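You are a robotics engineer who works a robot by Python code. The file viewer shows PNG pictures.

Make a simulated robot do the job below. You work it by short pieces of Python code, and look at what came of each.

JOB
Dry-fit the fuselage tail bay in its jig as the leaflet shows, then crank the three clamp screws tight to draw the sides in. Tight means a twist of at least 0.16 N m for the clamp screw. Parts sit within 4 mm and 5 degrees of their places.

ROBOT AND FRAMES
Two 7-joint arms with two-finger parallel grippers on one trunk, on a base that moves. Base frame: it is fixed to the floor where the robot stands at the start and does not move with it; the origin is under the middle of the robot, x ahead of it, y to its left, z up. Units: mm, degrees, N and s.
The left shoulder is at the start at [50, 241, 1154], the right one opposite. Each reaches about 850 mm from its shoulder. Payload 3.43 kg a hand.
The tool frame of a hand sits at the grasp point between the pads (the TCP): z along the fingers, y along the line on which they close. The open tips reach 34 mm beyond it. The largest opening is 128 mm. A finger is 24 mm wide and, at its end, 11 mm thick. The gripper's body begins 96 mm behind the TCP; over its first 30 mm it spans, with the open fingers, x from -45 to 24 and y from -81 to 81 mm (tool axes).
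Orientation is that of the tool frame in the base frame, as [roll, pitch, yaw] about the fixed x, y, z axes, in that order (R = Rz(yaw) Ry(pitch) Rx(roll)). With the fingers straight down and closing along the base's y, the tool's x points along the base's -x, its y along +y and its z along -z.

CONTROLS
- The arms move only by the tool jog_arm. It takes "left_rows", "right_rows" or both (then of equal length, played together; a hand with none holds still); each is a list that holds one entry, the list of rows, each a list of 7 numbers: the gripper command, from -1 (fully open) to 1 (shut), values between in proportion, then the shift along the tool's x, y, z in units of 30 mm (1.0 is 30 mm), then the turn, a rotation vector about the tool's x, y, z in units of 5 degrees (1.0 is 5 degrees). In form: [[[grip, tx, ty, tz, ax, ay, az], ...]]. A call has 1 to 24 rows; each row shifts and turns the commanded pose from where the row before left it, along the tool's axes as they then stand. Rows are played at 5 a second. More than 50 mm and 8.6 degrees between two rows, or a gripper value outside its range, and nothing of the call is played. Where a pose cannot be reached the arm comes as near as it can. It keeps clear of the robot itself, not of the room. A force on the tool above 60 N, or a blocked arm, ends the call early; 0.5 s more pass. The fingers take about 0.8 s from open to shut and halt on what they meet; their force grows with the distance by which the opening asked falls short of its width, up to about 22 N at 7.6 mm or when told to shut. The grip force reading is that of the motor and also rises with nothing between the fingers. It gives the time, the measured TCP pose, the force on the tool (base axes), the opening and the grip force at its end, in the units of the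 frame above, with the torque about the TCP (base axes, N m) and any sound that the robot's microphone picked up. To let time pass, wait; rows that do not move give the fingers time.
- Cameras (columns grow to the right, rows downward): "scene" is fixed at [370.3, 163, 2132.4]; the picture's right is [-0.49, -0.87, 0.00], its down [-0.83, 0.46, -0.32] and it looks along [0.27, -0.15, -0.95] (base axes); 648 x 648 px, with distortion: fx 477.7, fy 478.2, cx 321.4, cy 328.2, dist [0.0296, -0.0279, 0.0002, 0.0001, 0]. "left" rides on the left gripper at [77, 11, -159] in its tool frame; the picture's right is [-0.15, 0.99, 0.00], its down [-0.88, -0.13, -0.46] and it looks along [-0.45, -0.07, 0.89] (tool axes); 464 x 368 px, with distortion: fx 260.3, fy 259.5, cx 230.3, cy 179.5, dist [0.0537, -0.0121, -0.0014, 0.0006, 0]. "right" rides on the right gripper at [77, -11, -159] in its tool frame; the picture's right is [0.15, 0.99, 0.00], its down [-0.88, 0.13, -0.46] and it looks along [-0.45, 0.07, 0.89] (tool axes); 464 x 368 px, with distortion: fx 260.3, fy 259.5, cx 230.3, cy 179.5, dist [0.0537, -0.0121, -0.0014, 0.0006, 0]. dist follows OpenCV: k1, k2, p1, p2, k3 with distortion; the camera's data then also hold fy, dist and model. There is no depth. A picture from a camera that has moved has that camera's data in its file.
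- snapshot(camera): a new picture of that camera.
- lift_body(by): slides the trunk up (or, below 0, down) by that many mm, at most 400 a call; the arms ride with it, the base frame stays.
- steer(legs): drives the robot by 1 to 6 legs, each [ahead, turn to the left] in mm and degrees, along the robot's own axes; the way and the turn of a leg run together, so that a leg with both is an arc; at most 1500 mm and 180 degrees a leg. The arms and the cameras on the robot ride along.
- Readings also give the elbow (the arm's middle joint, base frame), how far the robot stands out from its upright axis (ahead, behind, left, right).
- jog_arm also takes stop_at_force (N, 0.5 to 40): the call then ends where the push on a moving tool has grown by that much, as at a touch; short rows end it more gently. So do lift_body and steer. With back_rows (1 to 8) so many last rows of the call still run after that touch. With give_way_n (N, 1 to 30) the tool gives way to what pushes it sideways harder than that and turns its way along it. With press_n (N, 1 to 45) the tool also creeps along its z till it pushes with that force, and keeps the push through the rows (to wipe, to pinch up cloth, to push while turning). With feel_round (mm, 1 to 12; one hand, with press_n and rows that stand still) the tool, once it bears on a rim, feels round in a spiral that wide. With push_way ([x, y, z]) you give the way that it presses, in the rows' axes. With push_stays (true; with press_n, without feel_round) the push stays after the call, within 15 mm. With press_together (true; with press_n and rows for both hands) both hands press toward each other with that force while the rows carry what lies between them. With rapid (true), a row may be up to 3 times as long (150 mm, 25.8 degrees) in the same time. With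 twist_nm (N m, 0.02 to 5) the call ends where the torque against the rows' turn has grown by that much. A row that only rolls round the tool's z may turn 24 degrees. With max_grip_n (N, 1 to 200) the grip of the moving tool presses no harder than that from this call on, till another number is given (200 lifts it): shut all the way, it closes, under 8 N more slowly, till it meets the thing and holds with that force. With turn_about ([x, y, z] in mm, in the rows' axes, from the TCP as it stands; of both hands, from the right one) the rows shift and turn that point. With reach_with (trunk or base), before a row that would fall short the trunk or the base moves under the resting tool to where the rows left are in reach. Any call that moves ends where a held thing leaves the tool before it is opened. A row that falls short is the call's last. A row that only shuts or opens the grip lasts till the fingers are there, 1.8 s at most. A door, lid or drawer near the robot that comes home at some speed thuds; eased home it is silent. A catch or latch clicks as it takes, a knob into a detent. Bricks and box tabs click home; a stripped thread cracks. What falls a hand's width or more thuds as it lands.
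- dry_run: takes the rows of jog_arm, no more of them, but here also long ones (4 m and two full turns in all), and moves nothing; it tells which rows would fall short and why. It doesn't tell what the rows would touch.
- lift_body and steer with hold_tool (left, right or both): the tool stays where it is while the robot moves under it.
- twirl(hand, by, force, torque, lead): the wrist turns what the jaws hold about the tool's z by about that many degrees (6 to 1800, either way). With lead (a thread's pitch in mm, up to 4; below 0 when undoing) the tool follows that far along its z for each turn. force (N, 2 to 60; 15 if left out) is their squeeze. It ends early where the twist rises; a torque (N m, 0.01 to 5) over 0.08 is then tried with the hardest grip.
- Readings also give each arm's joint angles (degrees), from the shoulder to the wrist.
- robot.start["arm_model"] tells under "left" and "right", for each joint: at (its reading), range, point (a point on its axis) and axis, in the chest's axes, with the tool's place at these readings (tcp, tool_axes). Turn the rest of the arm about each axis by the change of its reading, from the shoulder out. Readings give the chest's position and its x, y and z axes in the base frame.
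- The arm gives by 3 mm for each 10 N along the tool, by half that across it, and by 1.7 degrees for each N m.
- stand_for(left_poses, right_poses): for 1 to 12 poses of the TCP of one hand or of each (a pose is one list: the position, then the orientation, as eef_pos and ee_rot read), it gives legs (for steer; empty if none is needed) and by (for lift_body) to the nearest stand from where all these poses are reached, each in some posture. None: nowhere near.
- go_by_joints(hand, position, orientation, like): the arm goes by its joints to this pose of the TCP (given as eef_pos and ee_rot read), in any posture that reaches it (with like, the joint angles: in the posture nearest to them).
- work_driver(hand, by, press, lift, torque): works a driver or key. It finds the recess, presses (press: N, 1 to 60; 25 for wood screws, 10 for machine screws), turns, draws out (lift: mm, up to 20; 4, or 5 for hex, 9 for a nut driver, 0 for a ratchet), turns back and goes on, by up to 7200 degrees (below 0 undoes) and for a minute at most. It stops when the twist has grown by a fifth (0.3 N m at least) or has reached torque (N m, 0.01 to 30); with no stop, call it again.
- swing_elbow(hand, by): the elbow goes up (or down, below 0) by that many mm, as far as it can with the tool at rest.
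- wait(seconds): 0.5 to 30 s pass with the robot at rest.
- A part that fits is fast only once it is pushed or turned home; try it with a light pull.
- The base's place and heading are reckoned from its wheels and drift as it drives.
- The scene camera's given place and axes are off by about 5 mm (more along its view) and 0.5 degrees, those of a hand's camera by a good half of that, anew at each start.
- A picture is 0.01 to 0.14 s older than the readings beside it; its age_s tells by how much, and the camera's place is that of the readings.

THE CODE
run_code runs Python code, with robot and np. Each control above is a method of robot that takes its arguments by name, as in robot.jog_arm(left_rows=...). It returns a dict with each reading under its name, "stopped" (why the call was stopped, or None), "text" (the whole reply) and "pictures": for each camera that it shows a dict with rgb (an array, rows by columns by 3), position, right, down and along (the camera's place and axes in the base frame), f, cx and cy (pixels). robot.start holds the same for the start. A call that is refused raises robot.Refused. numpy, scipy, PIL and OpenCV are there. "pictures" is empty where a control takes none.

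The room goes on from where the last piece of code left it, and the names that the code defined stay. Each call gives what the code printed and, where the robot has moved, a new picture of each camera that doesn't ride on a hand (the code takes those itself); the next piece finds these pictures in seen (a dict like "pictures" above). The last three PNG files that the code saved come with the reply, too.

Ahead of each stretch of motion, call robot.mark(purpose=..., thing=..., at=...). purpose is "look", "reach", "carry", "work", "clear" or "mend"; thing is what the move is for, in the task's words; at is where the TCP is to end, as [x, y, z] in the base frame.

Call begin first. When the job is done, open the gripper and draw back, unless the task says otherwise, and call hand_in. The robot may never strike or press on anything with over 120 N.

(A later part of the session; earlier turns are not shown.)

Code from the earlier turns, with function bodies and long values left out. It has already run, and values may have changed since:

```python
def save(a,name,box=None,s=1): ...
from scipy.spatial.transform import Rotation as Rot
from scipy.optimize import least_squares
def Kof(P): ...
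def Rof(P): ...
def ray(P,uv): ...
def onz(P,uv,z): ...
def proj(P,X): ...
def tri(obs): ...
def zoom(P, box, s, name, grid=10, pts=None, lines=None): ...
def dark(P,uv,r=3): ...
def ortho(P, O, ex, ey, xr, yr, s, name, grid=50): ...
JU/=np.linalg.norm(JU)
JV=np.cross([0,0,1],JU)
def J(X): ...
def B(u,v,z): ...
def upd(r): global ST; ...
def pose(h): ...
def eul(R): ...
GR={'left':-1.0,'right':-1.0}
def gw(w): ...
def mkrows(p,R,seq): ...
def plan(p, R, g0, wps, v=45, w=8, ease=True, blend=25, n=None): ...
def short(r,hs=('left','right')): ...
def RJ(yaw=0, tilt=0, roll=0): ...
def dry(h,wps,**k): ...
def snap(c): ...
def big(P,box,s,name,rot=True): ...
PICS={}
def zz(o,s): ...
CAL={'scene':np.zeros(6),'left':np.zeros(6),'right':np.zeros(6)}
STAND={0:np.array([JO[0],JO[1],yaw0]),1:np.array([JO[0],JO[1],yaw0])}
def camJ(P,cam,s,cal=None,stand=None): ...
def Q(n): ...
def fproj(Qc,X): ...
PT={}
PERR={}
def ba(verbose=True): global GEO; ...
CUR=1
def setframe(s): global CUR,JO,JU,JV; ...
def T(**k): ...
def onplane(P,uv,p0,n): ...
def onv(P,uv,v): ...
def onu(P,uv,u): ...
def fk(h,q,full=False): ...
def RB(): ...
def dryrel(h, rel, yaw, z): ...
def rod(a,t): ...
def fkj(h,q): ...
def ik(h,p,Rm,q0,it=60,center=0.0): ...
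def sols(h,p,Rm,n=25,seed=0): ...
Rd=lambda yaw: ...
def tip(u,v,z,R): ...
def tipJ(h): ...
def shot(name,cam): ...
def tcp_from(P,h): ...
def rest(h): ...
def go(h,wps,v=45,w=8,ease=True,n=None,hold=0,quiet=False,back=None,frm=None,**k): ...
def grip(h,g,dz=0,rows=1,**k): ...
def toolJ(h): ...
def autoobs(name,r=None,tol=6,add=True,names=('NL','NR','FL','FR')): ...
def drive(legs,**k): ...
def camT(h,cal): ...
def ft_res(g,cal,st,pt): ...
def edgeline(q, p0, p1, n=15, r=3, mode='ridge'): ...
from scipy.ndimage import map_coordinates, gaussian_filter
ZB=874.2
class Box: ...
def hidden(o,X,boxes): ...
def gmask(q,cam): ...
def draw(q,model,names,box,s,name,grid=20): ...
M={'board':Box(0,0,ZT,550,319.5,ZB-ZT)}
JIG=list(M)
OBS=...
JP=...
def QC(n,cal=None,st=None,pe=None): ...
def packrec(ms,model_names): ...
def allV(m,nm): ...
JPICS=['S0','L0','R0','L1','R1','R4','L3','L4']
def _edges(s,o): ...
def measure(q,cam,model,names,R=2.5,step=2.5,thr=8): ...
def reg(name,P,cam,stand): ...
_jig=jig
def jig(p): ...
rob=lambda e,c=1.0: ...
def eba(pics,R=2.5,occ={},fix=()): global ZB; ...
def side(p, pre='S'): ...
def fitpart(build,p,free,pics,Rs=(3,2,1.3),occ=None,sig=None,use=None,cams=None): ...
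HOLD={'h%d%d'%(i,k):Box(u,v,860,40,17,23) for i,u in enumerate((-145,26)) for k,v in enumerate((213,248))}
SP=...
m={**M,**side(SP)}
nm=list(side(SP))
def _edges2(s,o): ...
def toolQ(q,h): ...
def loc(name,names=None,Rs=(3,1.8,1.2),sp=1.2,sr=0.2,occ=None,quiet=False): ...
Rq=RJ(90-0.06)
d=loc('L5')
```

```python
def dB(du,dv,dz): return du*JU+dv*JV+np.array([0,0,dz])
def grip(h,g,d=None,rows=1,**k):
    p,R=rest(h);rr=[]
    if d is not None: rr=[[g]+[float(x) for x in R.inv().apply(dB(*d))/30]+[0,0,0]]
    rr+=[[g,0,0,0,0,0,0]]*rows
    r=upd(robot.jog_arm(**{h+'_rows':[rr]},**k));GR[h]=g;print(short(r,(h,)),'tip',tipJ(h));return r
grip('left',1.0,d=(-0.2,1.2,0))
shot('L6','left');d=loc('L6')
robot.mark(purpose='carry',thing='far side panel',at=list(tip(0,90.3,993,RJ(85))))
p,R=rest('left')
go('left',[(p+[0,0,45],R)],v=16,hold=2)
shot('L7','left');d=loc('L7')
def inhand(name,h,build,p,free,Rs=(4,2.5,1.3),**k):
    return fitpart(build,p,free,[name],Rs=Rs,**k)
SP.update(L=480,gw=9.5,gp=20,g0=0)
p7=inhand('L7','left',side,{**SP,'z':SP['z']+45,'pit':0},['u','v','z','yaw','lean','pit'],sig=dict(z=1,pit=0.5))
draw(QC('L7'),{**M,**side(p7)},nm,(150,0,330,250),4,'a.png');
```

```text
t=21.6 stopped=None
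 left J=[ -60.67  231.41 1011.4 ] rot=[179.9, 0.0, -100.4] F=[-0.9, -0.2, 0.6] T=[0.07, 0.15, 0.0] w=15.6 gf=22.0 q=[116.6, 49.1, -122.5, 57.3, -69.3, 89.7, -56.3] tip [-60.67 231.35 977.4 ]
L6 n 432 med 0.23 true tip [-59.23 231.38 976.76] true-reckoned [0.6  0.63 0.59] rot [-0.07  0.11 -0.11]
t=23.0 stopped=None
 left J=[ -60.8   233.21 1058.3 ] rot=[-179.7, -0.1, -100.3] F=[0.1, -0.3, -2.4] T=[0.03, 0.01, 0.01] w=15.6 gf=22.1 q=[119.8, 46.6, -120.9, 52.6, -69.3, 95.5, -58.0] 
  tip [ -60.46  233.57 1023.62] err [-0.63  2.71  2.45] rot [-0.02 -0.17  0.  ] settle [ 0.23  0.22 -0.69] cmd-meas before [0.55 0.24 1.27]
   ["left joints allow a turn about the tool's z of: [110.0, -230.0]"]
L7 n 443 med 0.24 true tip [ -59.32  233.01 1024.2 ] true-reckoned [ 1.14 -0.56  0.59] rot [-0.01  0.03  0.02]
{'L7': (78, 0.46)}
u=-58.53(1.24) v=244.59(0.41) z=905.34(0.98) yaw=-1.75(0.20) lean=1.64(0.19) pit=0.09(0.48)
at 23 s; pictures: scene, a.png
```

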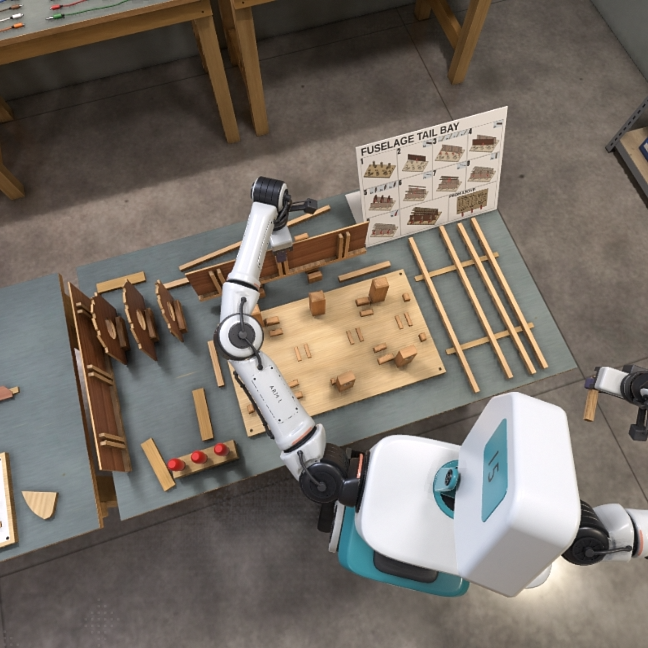

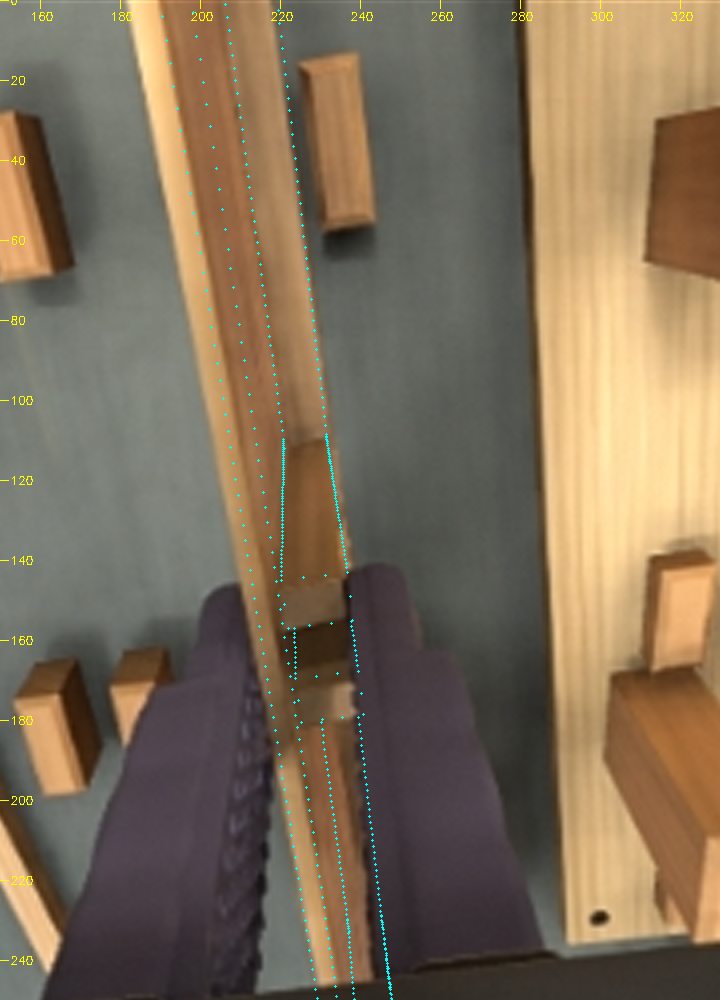

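```python
def pR(p): return rod([0,0,1],np.radians(p['yaw']))@rod([1.,0,0],np.radians(p.get('lean',0)))@rod([0,1.,0],np.radians(p.get('pit',0)))
def attach(p,name,h):
    tp,tR=toolQ(QC(name),h);return tR.T@(np.array([p['u'],p['v'],p['z']])-tp),tR.T@pR(p)
def carried(p,att,name,h):
    tp,tR=toolQ(QC(name),h);c=tp+tR@att[0];a=Rot.from_matrix(tR@att[1]).as_euler('ZXY',degrees=True)
    return {**p,'u':c[0],'v':c[1],'z':c[2],'yaw':a[0],'lean':a[1],'pit':a[2]}
def toolfor(att,u,v,z,yaw=0,lean=0,pit=0,d=np.zeros(3)):
    # reckoned TCP pose that puts the part there
    tR=pR(dict(yaw=yaw,lean=lean,pit=pit))@att[1].T;tp=np.array([u,v,z])-tR@att[0]-d
    return B(*tp),Rot.from_matrix(np.array([JU,JV,[0,0,1]]).T@tR)
def sshot(name): reg(name,snap('scene'),'scene',CUR);PERR.pop(name,None);return Q(name)
sshot('S7')
att=attach(SP,'L6','left');p7=carried(SP,att,'L7','left');print({k:round(p7[k],2) for k in('u','v','z','yaw','lean','pit')})
p7=fitpart(side,p7,['u','v','z','yaw','lean','pit'],['L7','S7'],Rs=(2,1.5,1.2),sig=dict(u=1,v=1,z=1,pit=0.5,yaw=.5,lean=.7))
draw(QC('L7'),{**M,**side(p7)},nm,(150,0,330,250),4,'a.png');draw(QC('S7'),{**M,**side(p7)},nm,(180,210,380,315),7,'c.png');
att=attach(p7,'L7','left');print(att)
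```

```text
{'u': np.float64(-59.49), 'v': np.float64(241.63), 'z': np.float64(907.78), 'yaw': np.float64(0.07), 'lean': np.float64(0.3), 'pit': np.float64(-0.08)}
{'L7': (139, 0.31), 'S7': (318, 0.2)}
u=-58.81(0.38) v=242.34(0.18) z=907.41(0.46) yaw=0.04(0.09) lean=0.35(0.08) pit=0.16(0.20)
(array([  0.2 ,  -8.88, 150.83]), array([[ 1.  , -0.  ,  0.01],
       [-0.  , -1.  ,  0.  ],
       [ 0.01, -0.  , -1.  ]]))
at 23 s; pictures: a.png, c.png
```

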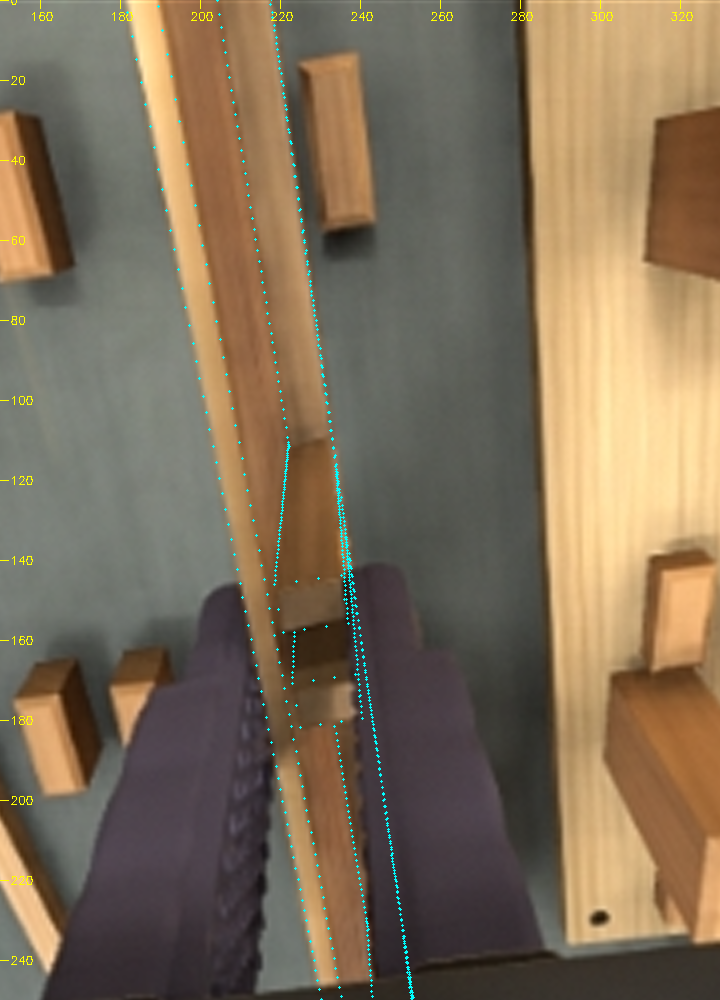

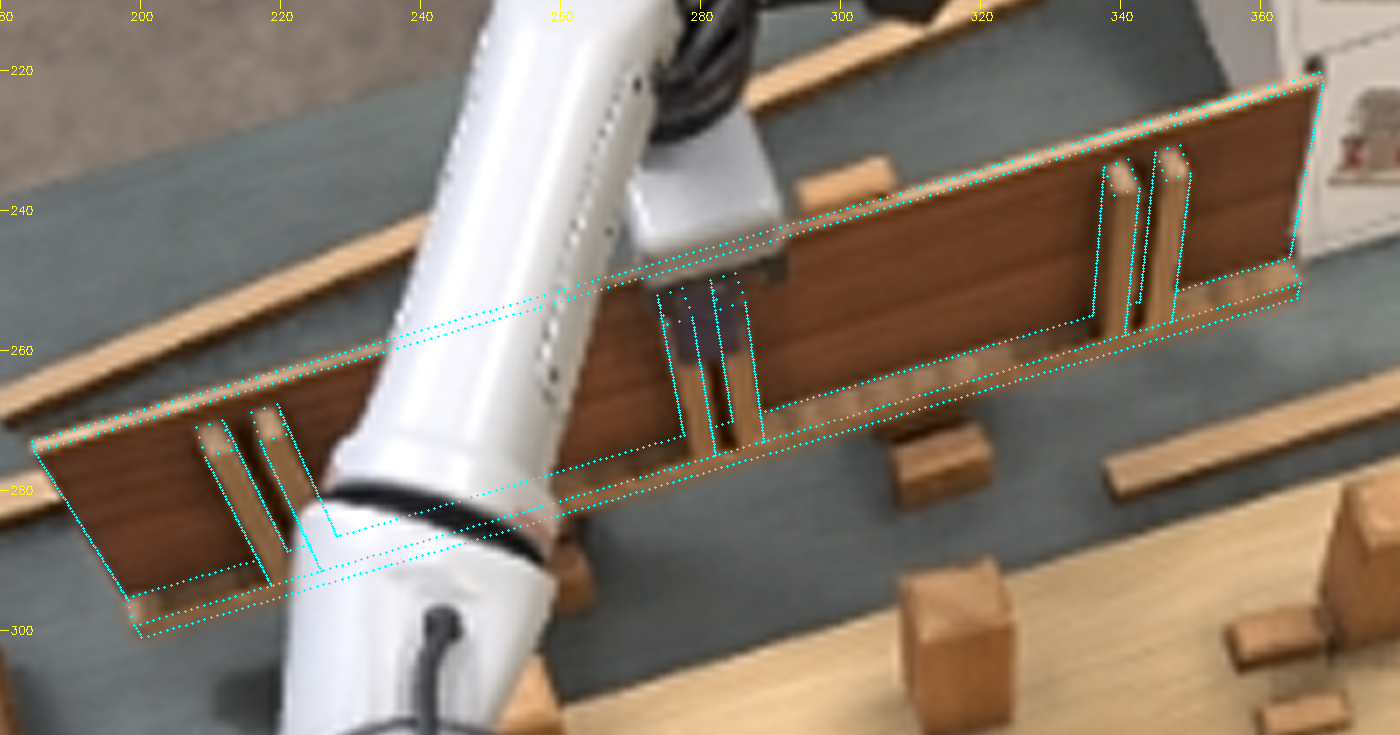

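```python
d=np.array([0.8,-0.2,0.4])
W=lambda *a,**k:toolfor(att,*a,d=d,**k)
wps=[W(-55,215,975,0),W(-40,175,1003,-1.5),W(-4,105,1005,-4.5),W(0.7,90,990,-5),W(0.7,93,904,-5)]
print(dry('left',wps,v=32)[:400])
go('left',wps,v=32,hold=1)
shot('L8','left');sshot('S8')
p8=carried(SP,att,'L8','left');d=loc('L8',occ={**M,**side(p8)});p8=carried(SP,att,'L8','left');print({k:round(p8[k],2) for k in('u','v','z','yaw','lean','pit')})
p8=fitpart(side,p8,['u','v','z','yaw','lean','pit'],['L8','S8'],Rs=(2,1.5,1.2),sig=dict(u=1,v=1,z=1,pit=0.5,yaw=.5,lean=.7))
draw(QC('L8'),{**M,**side(p8)},nm+JIG,(0,0,464,270),3.2,'a.png');draw(QC('S8'),{**M,**side(p8)},nm+JIG,(200,250,430,360),6.3,'c.png');
```

```text
every row is in reach
t=25.7 stopped=None
 left J=[  -2.69   81.17 1053.9 ] rot=[180.0, 0.1, -105.3] F=[-0.4, -0.5, -3.0] T=[0.04, -0.01, 0.03] w=15.6 gf=22.0 q=[132.6, 57.1, -121.9, 97.1, -67.8, 92.8, -30.4] 
  tip [  -4.63   82.07 1018.84] err [-2.74 -2.67 -1.6 ] rot [ 0.33 -0.14 -0.05] settle [-1.91  0.94 -1.06] cmd-meas before [ 0.63 -2.71 -2.45]
   ["left joints allow a turn about the tool's z of: [140.0, -210.0]"]
L8 n 515 med 0.21 true tip [  -2.81   81.64 1017.9 ] true-reckoned [ 1.82 -0.43 -0.95] rot [-0.04 -0.03  0.12]
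{'u': np.float64(-1.88), 'v': np.float64(90.24), 'z': np.float64(901.05), 'yaw': np.float64(-4.93), 'lean': np.float64(0.02), 'pit': np.float64(0.32)}
{'L8': (123, 0.31), 'S8': (267, 0.25)}
u=-1.53(0.48) v=90.14(0.20) z=902.08(0.63) yaw=-4.91(0.10) lean=0.01(0.09) pit=0.53(0.26)
at 26 s; pictures: scene, a.png, c.png
```

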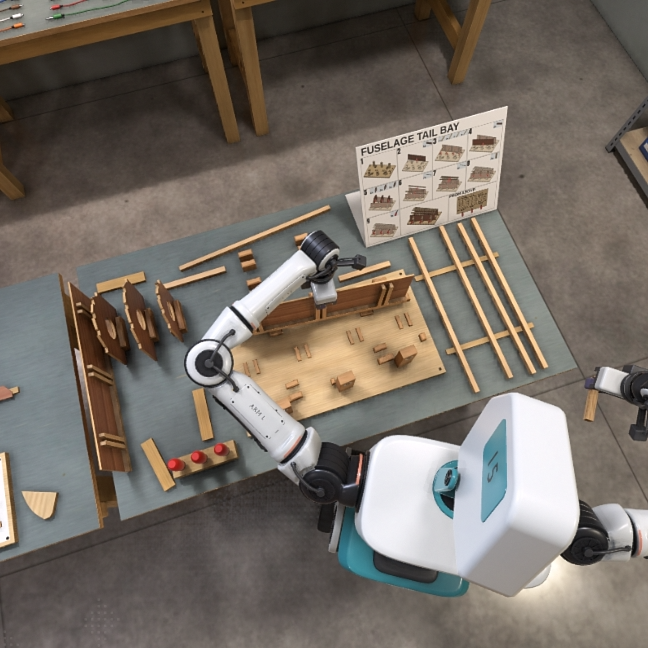

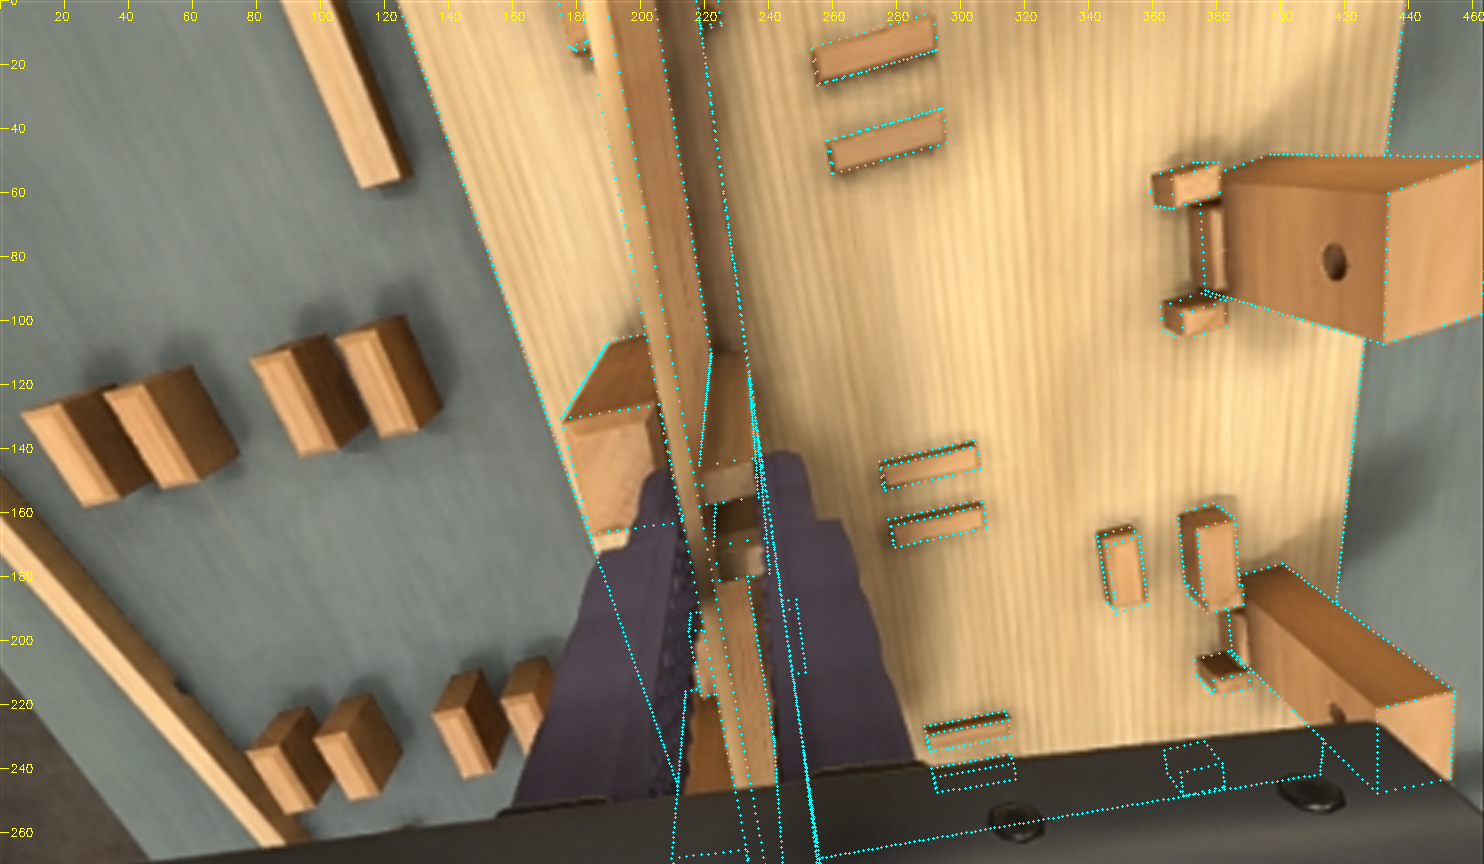

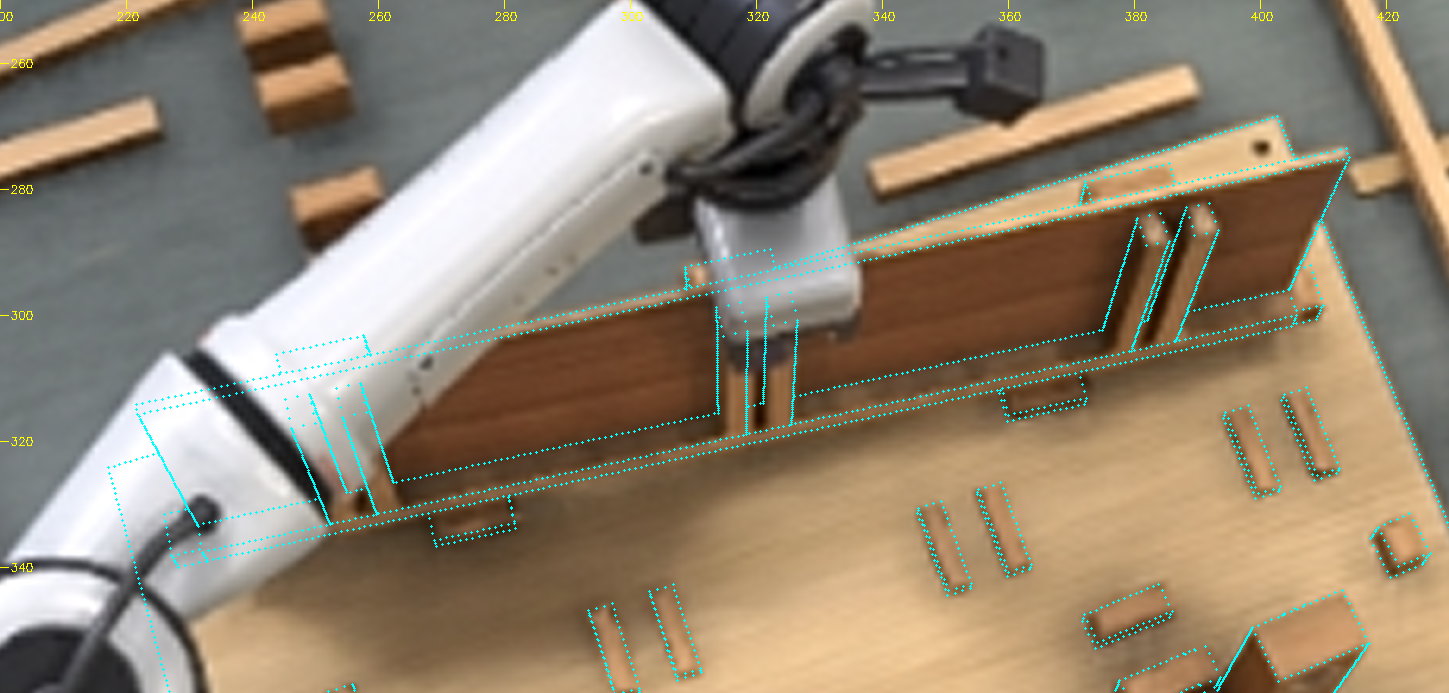

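```python
def pp(p): return ' '.join('%s=%.2f'%(k,p.get(k,0)) for k in('u','v','z','yaw','lean','pit'))
p8['pit']=0.4;att=attach(p8,'L8','left')
go('left',[W(0.7,98.2,899.5,-5)],v=5)
shot('L9','left');sshot('S9')
p9=carried(SP,att,'L9','left');d=loc('L9',occ={**M,**side(p9)});p9=carried(SP,att,'L9','left');print(pp(p9))
p9=fitpart(side,p9,['u','v','z','yaw','lean','pit'],['L9','S9'],Rs=(2,1.5,1.2),sig=dict(u=1,v=1,z=1,pit=0.5,yaw=.5,lean=.7))
draw(QC('L9'),{**M,**side(p9)},nm+JIG,(140,0,330,250),4,'a.png');
```

```text
t=26.7 stopped=None
 left J=[  -1.24   89.36 1053.1 ] rot=[179.7, -0.3, -105.5] F=[-0.2, 0.4, -2.6] T=[-0.04, 0.01, 0.01] w=15.6 gf=21.7 q=[131.6, 56.6, -121.7, 95.1, -67.8, 92.4, -31.9] 
  tip [  -0.14   89.22 1015.  ] err [ 3.07 -0.9  -1.26] rot [ 0.03  0.18 -0.11] settle [ 0.87  0.06 -4.1 ] cmd-meas before [2.74 2.67 1.6 ]
   ["left joints allow a turn about the tool's z of: [140.0, -210.0]"]
L9 n 498 med 0.20 true tip [  -0.61   90.01 1015.78] true-reckoned [-0.47  0.79  0.79] rot [0.02 0.09 0.08]
u=1.32 v=98.08 z=899.95 yaw=-5.02 lean=-0.17 pit=0.07
{'L9': (124, 0.3), 'S9': (272, 0.21)}
u=1.44(0.47) v=98.03(0.20) z=900.46(0.61) yaw=-4.96(0.10) lean=-0.16(0.09) pit=0.19(0.25)
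at 27 s; pictures: scene, a.png
```

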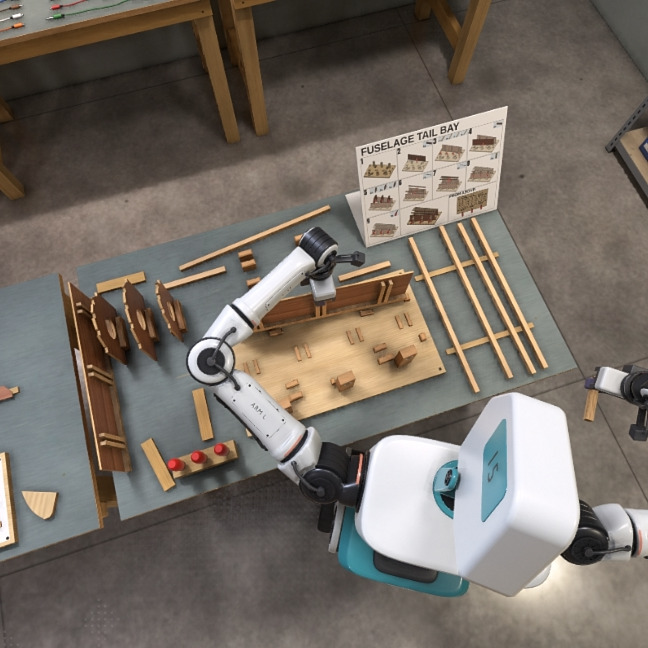

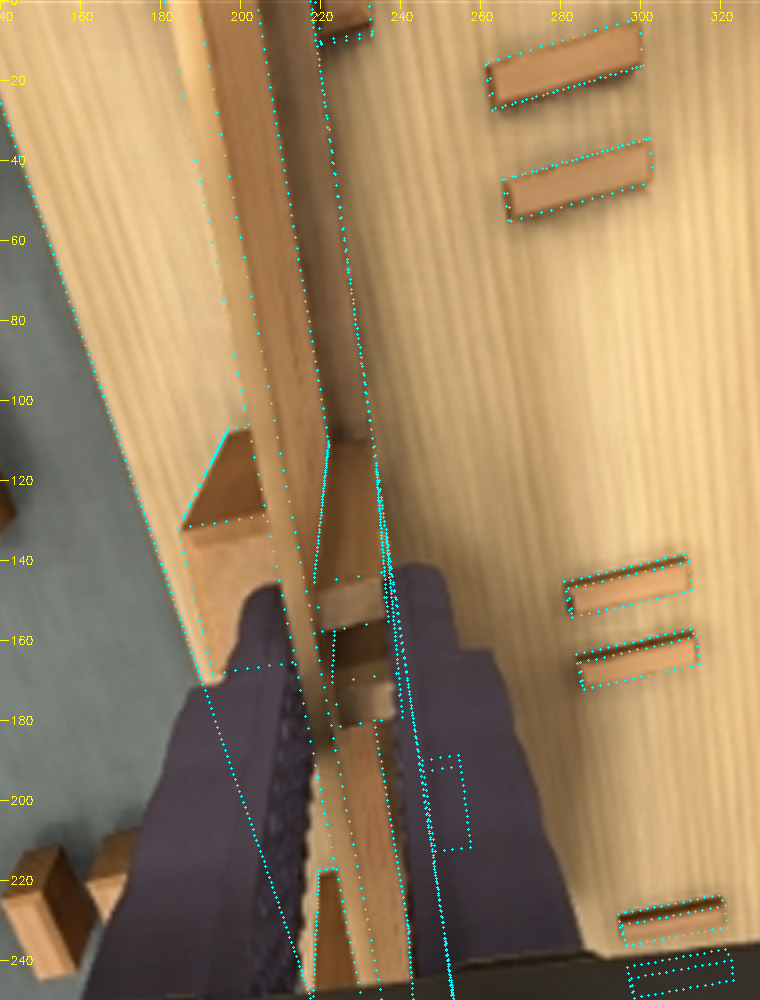

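```python
def rel(h,dl,rot=None,g=None,about=None,**k):
    p,R=rest(h);dl=np.atleast_2d(dl);wps=[]
    for x in dl:
        R2=R;p2=p+dB(*x)
        if rot is not None:
            dR=Rot.from_rotvec(np.radians(dB(*rot)));R2=dR*R
            if about is not None: c=B(*about);p2=p2+(dR.apply(p-c)-(p-c))
        wps.append((p2,R2,g))
    return go(h,wps,**k)
r=rel('left',[(-0.6,0.2,-4),(-0.6,0.2,-28)],v=4,ease=False,stop_at_force=6)
def check(tag,h,build,P,att,free=('u','v','z','yaw','lean','pit'),scene=True,Rs=(2,1.5,1.2),sig=None,names=None):
    n=h[0].upper()+tag;shot(n,h);pics=[n]
    if scene: sshot('S'+tag);pics.append('S'+tag)
    p=carried(P,att,n,h);d=loc(n,occ={**M,**build(p)},names=names);p=carried(P,att,n,h);print('carried',pp(p))
    p=fitpart(build,p,list(free),pics,Rs=Rs,sig=sig or dict(u=1,v=1,z=1,pit=0.5,yaw=.5,lean=.7));return p,d
p10,d=check('10','left',side,SP,att)
```

```text
t=28.9 stopped=stopped in row 8 (left hand): the force on the tool changed by as much as was asked; the commanded pose now lies on the row's line, as far along as the tool got
 left J=[  -0.89   91.36 1029.6 ] rot=[179.8, -0.2, -105.4] F=[0.7, -0.1, -1.6] T=[0.14, -0.08, -0.01] w=15.6 gf=22.1 q=[129.2, 57.3, -122.1, 96.5, -69.6, 90.0, -31.3] 
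  tip [ -1.99  89.54 993.92] err [-1.17  0.06  6.93] rot [ 0.13 -0.13  0.07] settle [-1.24 -1.67 -1.68] cmd-meas before [-3.07  0.9   1.26]
   ["left joints allow a turn about the tool's z of: [140.0, -210.0]", "stopped in row 8 (left hand): the force on the tool changed by as much as was asked; the commanded pose now lies on the row's line, as far along as the tool got"]
L10 n 429 med 0.26 true tip [ -0.75  90.71 993.81] true-reckoned [ 1.24  1.16 -0.11] rot [ 0.   -0.03  0.04]
carried u=1.11 v=98.96 z=877.98 yaw=-4.99 lean=-0.09 pit=0.11
{'L10': (122, 0.32), 'S10': (265, 0.27)}
u=1.04(0.48) v=99.05(0.22) z=877.91(0.66) yaw=-4.91(0.10) lean=-0.04(0.11) pit=0.27(0.26)
at 29 s; pictures: scene
```

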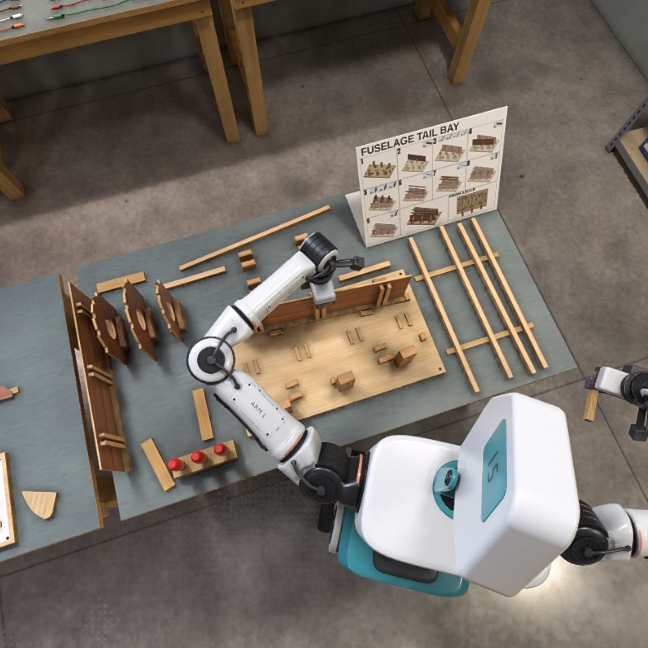

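```python
robot.mark(purpose='clear',thing='far side panel',at=list(rest('left')[0]+[0,0,60]))
grip('left',gw(34),d=(0,-0.3,-1.6))
def stick(p,pre='X'):
    b=Box(p['u'],p['v'],p['z'],p['L'],p['w'],p['h'],p['yaw'],0,R=rod([1.,0,0],np.radians(p.get('lean',0)))@rod([0,1.,0],np.radians(p.get('pit',0))));b.nobase=False
    return {pre:b}
X2=dict(u=168.5,v=188.8,z=860.3,L=156,w=16,h=12,yaw=0.4)
X2=fitpart(stick,X2,['u','v','yaw','L','w','h'],['S0','R1','R4','L3'])
R2g=RJ(90+X2['yaw'],7)
g2=np.array([X2['u']-35,X2['v']-35*np.sin(np.radians(X2['yaw'])),863.])
p,R=rest('left')
wps=[(p+[0,0,55],R),(tip(70,165,1050,RJ(88,3)),RJ(88,3)),(tip(g2[0]+14,g2[1]+2,1000,R2g),R2g),(tip(g2[0]+5,g2[1],905,R2g),R2g,gw(30))]
print(dry('left',wps+[(tip(*g2,R2g),R2g)]))
robot.mark(purpose='reach',thing='156 mm cross piece',at=list(tip(*g2,R2g)))
go('left',wps,v=38)
shot('L11','left');sshot('S11')
FS=fitpart(side,{**p10,'z':ZB,'pit':0},['u','v','z','yaw','lean','pit'],['S11'],Rs=(1.5,1.2),sig=dict(u=1,v=1,z=1,pit=0.5,yaw=.5,lean=.7))
M.update(side(FS,'F'))
d=loc('L11')
draw(QC('L11'),{**M,**stick(X2)},list(M)+['X'],(0,0,464,270),3.2,'a.png');
```

```text
t=29.7 stopped=None
 left J=[  -0.64   89.98 1026.4 ] rot=[179.8, -0.2, -105.4] F=[0.7, -0.9, -0.1] T=[-0.01, 0.03, -0.01] w=33.6 gf=0.0 q=[129.0, 57.5, -122.1, 96.8, -69.8, 89.7, -31.1] tip [ -0.53  89.85 992.4 ]
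{'S0': (62, 0.05), 'R1': (62, 0.11), 'R4': (53, 0.1), 'L3': (79, 0.13)}
u=168.29(0.73) v=189.04(0.36) yaw=0.48(0.23) L=156.28(1.42) w=15.86(0.34) h=13.25(0.50)
every row is in reach
t=32.4 stopped=None
 left J=[142.47 188.74 939.1 ] rot=[179.9, 6.6, -99.9] F=[-0.2, 0.2, 0.4] T=[-0.03, 0.0, -0.03] w=29.5 gf=0.1 q=[102.4, 19.7, -118.9, 44.4, -68.1, 87.1, -38.9] 
  tip [139.28 188.8  904.56] err [ 0.69  0.09 -0.4 ] rot [-0.48  0.16 -0.09] settle [ 0.65  0.13 -0.75] cmd-meas before [-0.57 -1.31  1.82]
   ["left joints allow a turn about the tool's z of: [130.0, -210.0]"]
{'S11': (274, 0.21)}
u=1.05(0.47) v=99.09(0.51) z=875.73(0.90) yaw=-4.99(0.15) lean=-0.38(0.21) pit=-0.03(0.32)
L11 n 151 med 0.30 true tip [140.1  188.68 904.72] true-reckoned [ 0.83 -0.12  0.16] rot [ 0.07 -0.11 -0.01]
at 32 s; pictures: scene, a.png
```

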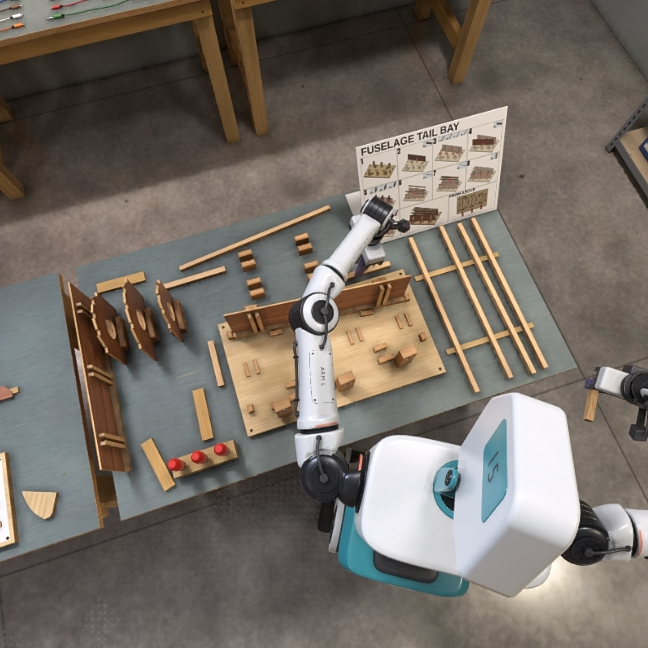

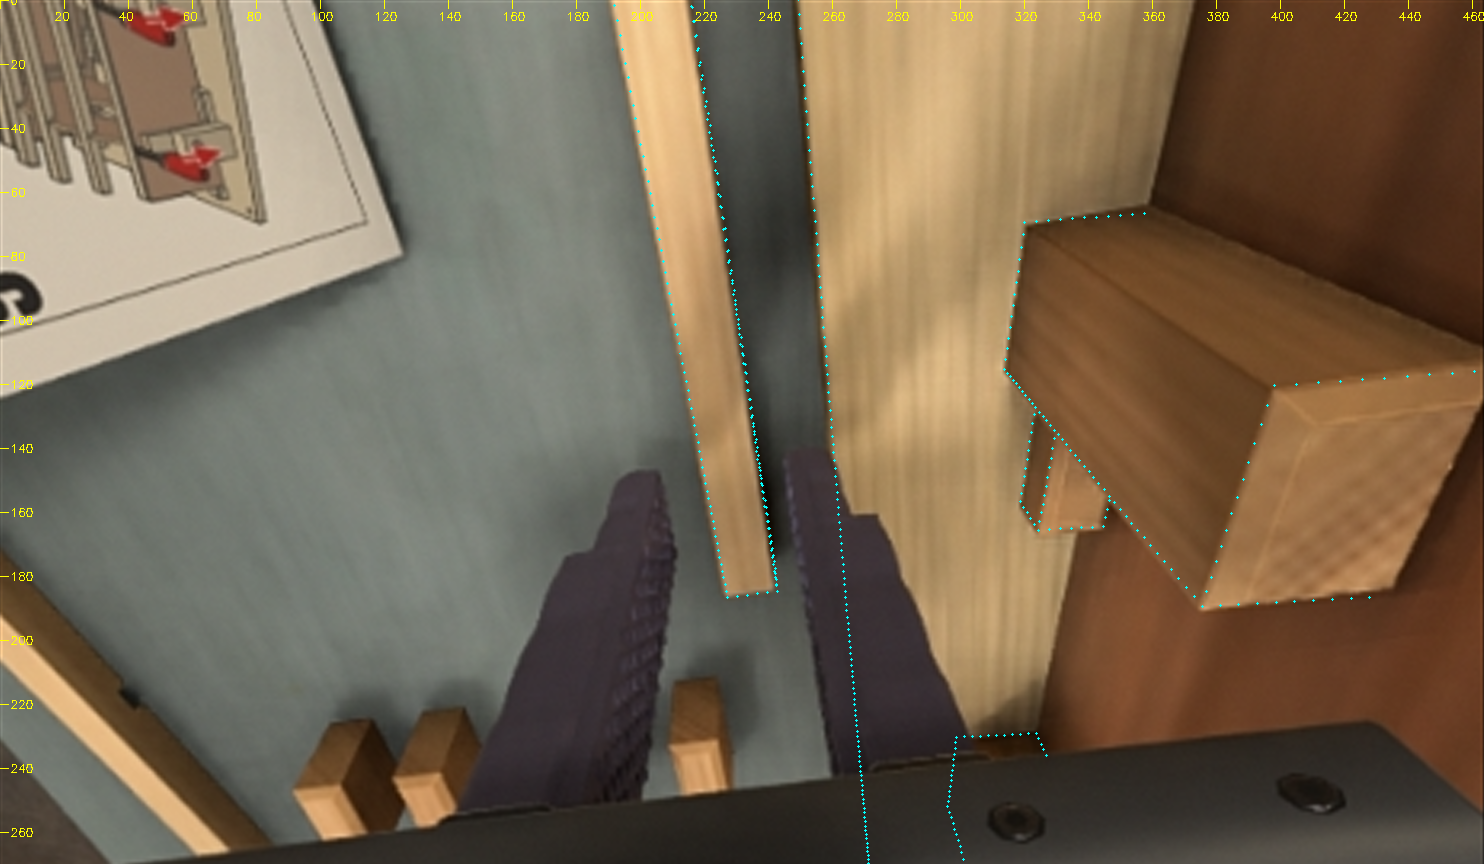

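```python
def truetip(name):
    h=PICS[name][1];p,R=toolQ(QC(name),h);return p+34*R[:,2]
X2=fitpart(stick,X2,['u','v','yaw','h'],['S0','R1','R4','L3','L11'],occ={k:M[k] for k in JIG},Rs=(1.5,))
X2['h']=12
g2=np.array([X2['u']-35,X2['v']-35*np.sin(np.radians(X2['yaw'])),863.2])
r=rel('left',g2-truetip('L11'),v=6,ease=False,stop_at_force=4)
grip('left',1.0)
shot('L12','left');d=loc('L12')
X2=fitpart(stick,X2,['u','v','yaw'],['L12'],Rs=(3,1.5))
att=attach(X2,'L12','left');print(att)
draw(QC('L12'),{**M,**stick(X2)},list(M)+['X'],(100,0,464,270),3.2,'a.png');
```

```text
{'S0': (62, 0.12), 'R1': (62, 0.17), 'R4': (53, 0.11), 'L3': (80, 0.08), 'L11': (147, 0.15)}
u=168.36(0.41) v=189.76(0.07) yaw=0.45(0.08) h=12.37(0.25)
t=34.5 stopped=None
 left J=[136.66 189.41 898.9 ] rot=[179.9, 6.6, -99.9] F=[1.5, -0.6, -0.3] T=[-0.02, -0.02, 0.02] w=29.5 gf=0.0 q=[100.7, 20.4, -123.1, 46.1, -66.0, 82.1, -38.9] 
  tip [132.72 188.72 863.82] err [ 0.21 -0.84  0.78] rot [ 0.05  0.07 -0.01] settle [-0.07 -0.58 -1.3 ] cmd-meas before [-0.69 -0.09  0.4 ]
   ["left joints allow a turn about the tool's z of: [130.0, -210.0]"]
t=35.2 stopped=None
 left J=[136.66 189.41 898.7 ] rot=[179.9, 6.6, -99.9] F=[-0.6, -0.7, 0.7] T=[0.02, 0.0, 0.0] w=14.8 gf=21.7 q=[100.6, 20.3, -123.1, 46.0, -66.0, 82.1, -38.9] tip [132.75 189.32 864.93]
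L12 n 116 med 0.18 true tip [132.81 189.59 863.88] true-reckoned [0.11 0.89 0.15] rot [0.09 0.02 0.05]
{'L12': (108, 0.23)}
u=168.52(0.45) v=189.93(0.08) yaw=0.13(0.11)
(array([35.89, -0.08, 33.48]), array([[ 0.99,  0.01, -0.11],
       [ 0.01, -1.  ,  0.  ],
       [-0.11, -0.  , -0.99]]))
at 35 s; pictures: scene, a.png
```

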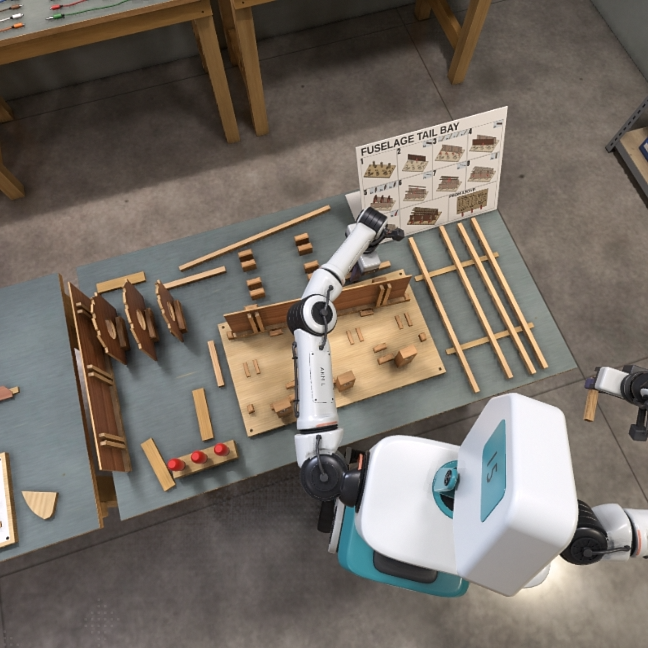

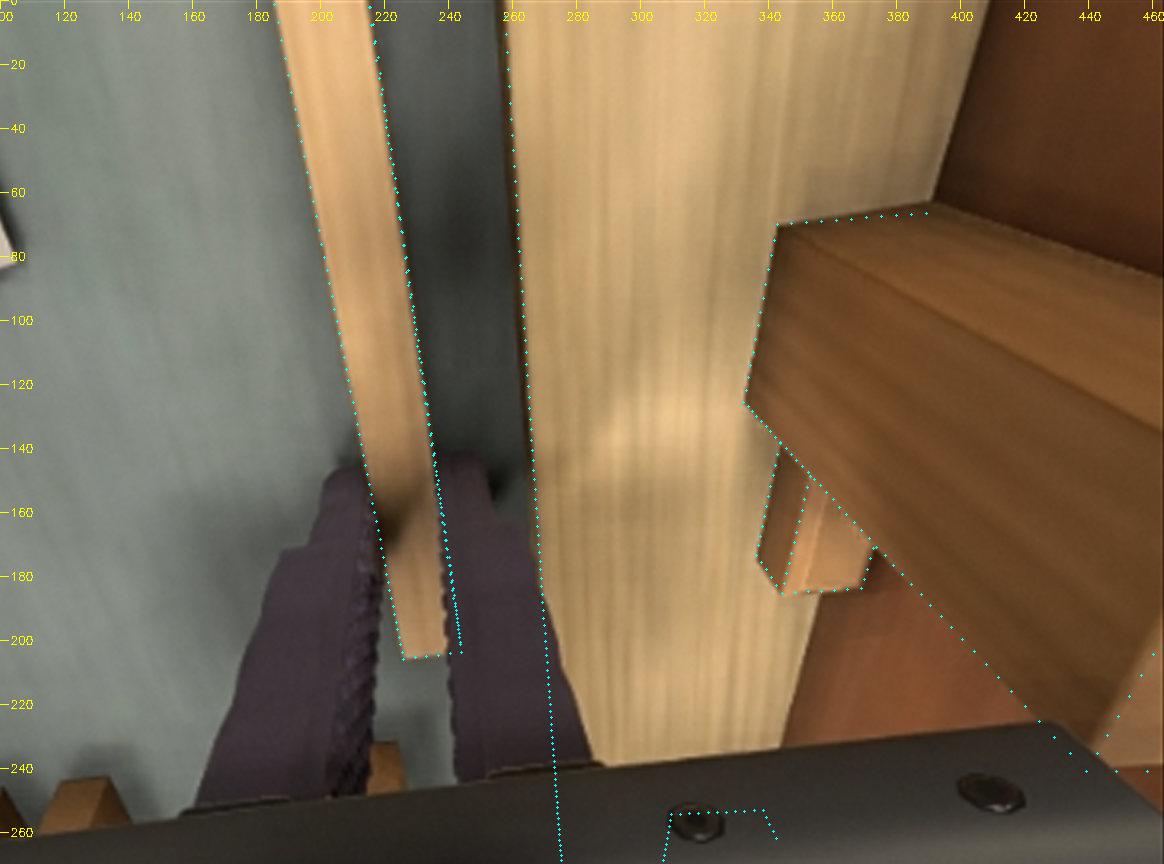

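```python
d=np.array([0.6,0.3,0.1])
robot.mark(purpose='carry',thing='156 mm cross piece',at=list(W(JP['c2'],10,ZB,-90)[0]))
wps=[W(166,190,930,0),W(140,170,1045,-8),W(60,80,1055,-42),W(-40,0,1045,-78),W(-72,-8,985,-90),W(JP['c2'],6,ZB+17,-90)]
print(dry('left',wps+[W(JP['c2'],10,ZB,-90)],v=40)[:400])
go('left',wps,v=40,hold=1)
sg=dict(u=1,v=1,z=.7,pit=0.7,yaw=.7,lean=.5)
x,d=check('13','left',stick,X2,att,scene=False,sig=sg)
draw(QC('L13'),{**M,**stick(x)},list(M)+['X'],(0,0,464,270),3.2,'a.png');
```

```text
every row is in reach
t=39.4 stopped=None
 left J=[-76.26  39.2  931.8 ] rot=[179.8, 6.6, 170.3] F=[0.4, 0.3, 0.3] T=[-0.01, -0.02, 0.02] w=14.8 gf=22.2 q=[122.9, 81.0, -122.8, 122.6, -92.4, 85.1, -108.5] 
  tip [-76.    43.34 896.19] err [-0.42  1.92  0.25] rot [-0.07  0.01  0.15] settle [ 0.28  0.26 -1.83] cmd-meas before [-0.2   0.86 -0.69]
   ["left joints allow a turn about the tool's z of: [60.0, -280.0]"]
L13 n 463 med 0.39 true tip [-76.61  43.89 897.29] true-reckoned [-0.61  0.56  1.1 ] rot [-0.12  0.06  0.2 ]
carried u=-76.13 v=8.18 z=893.78 yaw=-89.65 lean=0.00 pit=-0.12
{'L13': (98, 0.33)}
u=-76.04(0.15) v=8.20(0.69) z=893.54(0.61) yaw=-89.39(0.15) lean=-0.08(0.49) pit=0.10(0.61)
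at 39 s; pictures: scene, a.png
```

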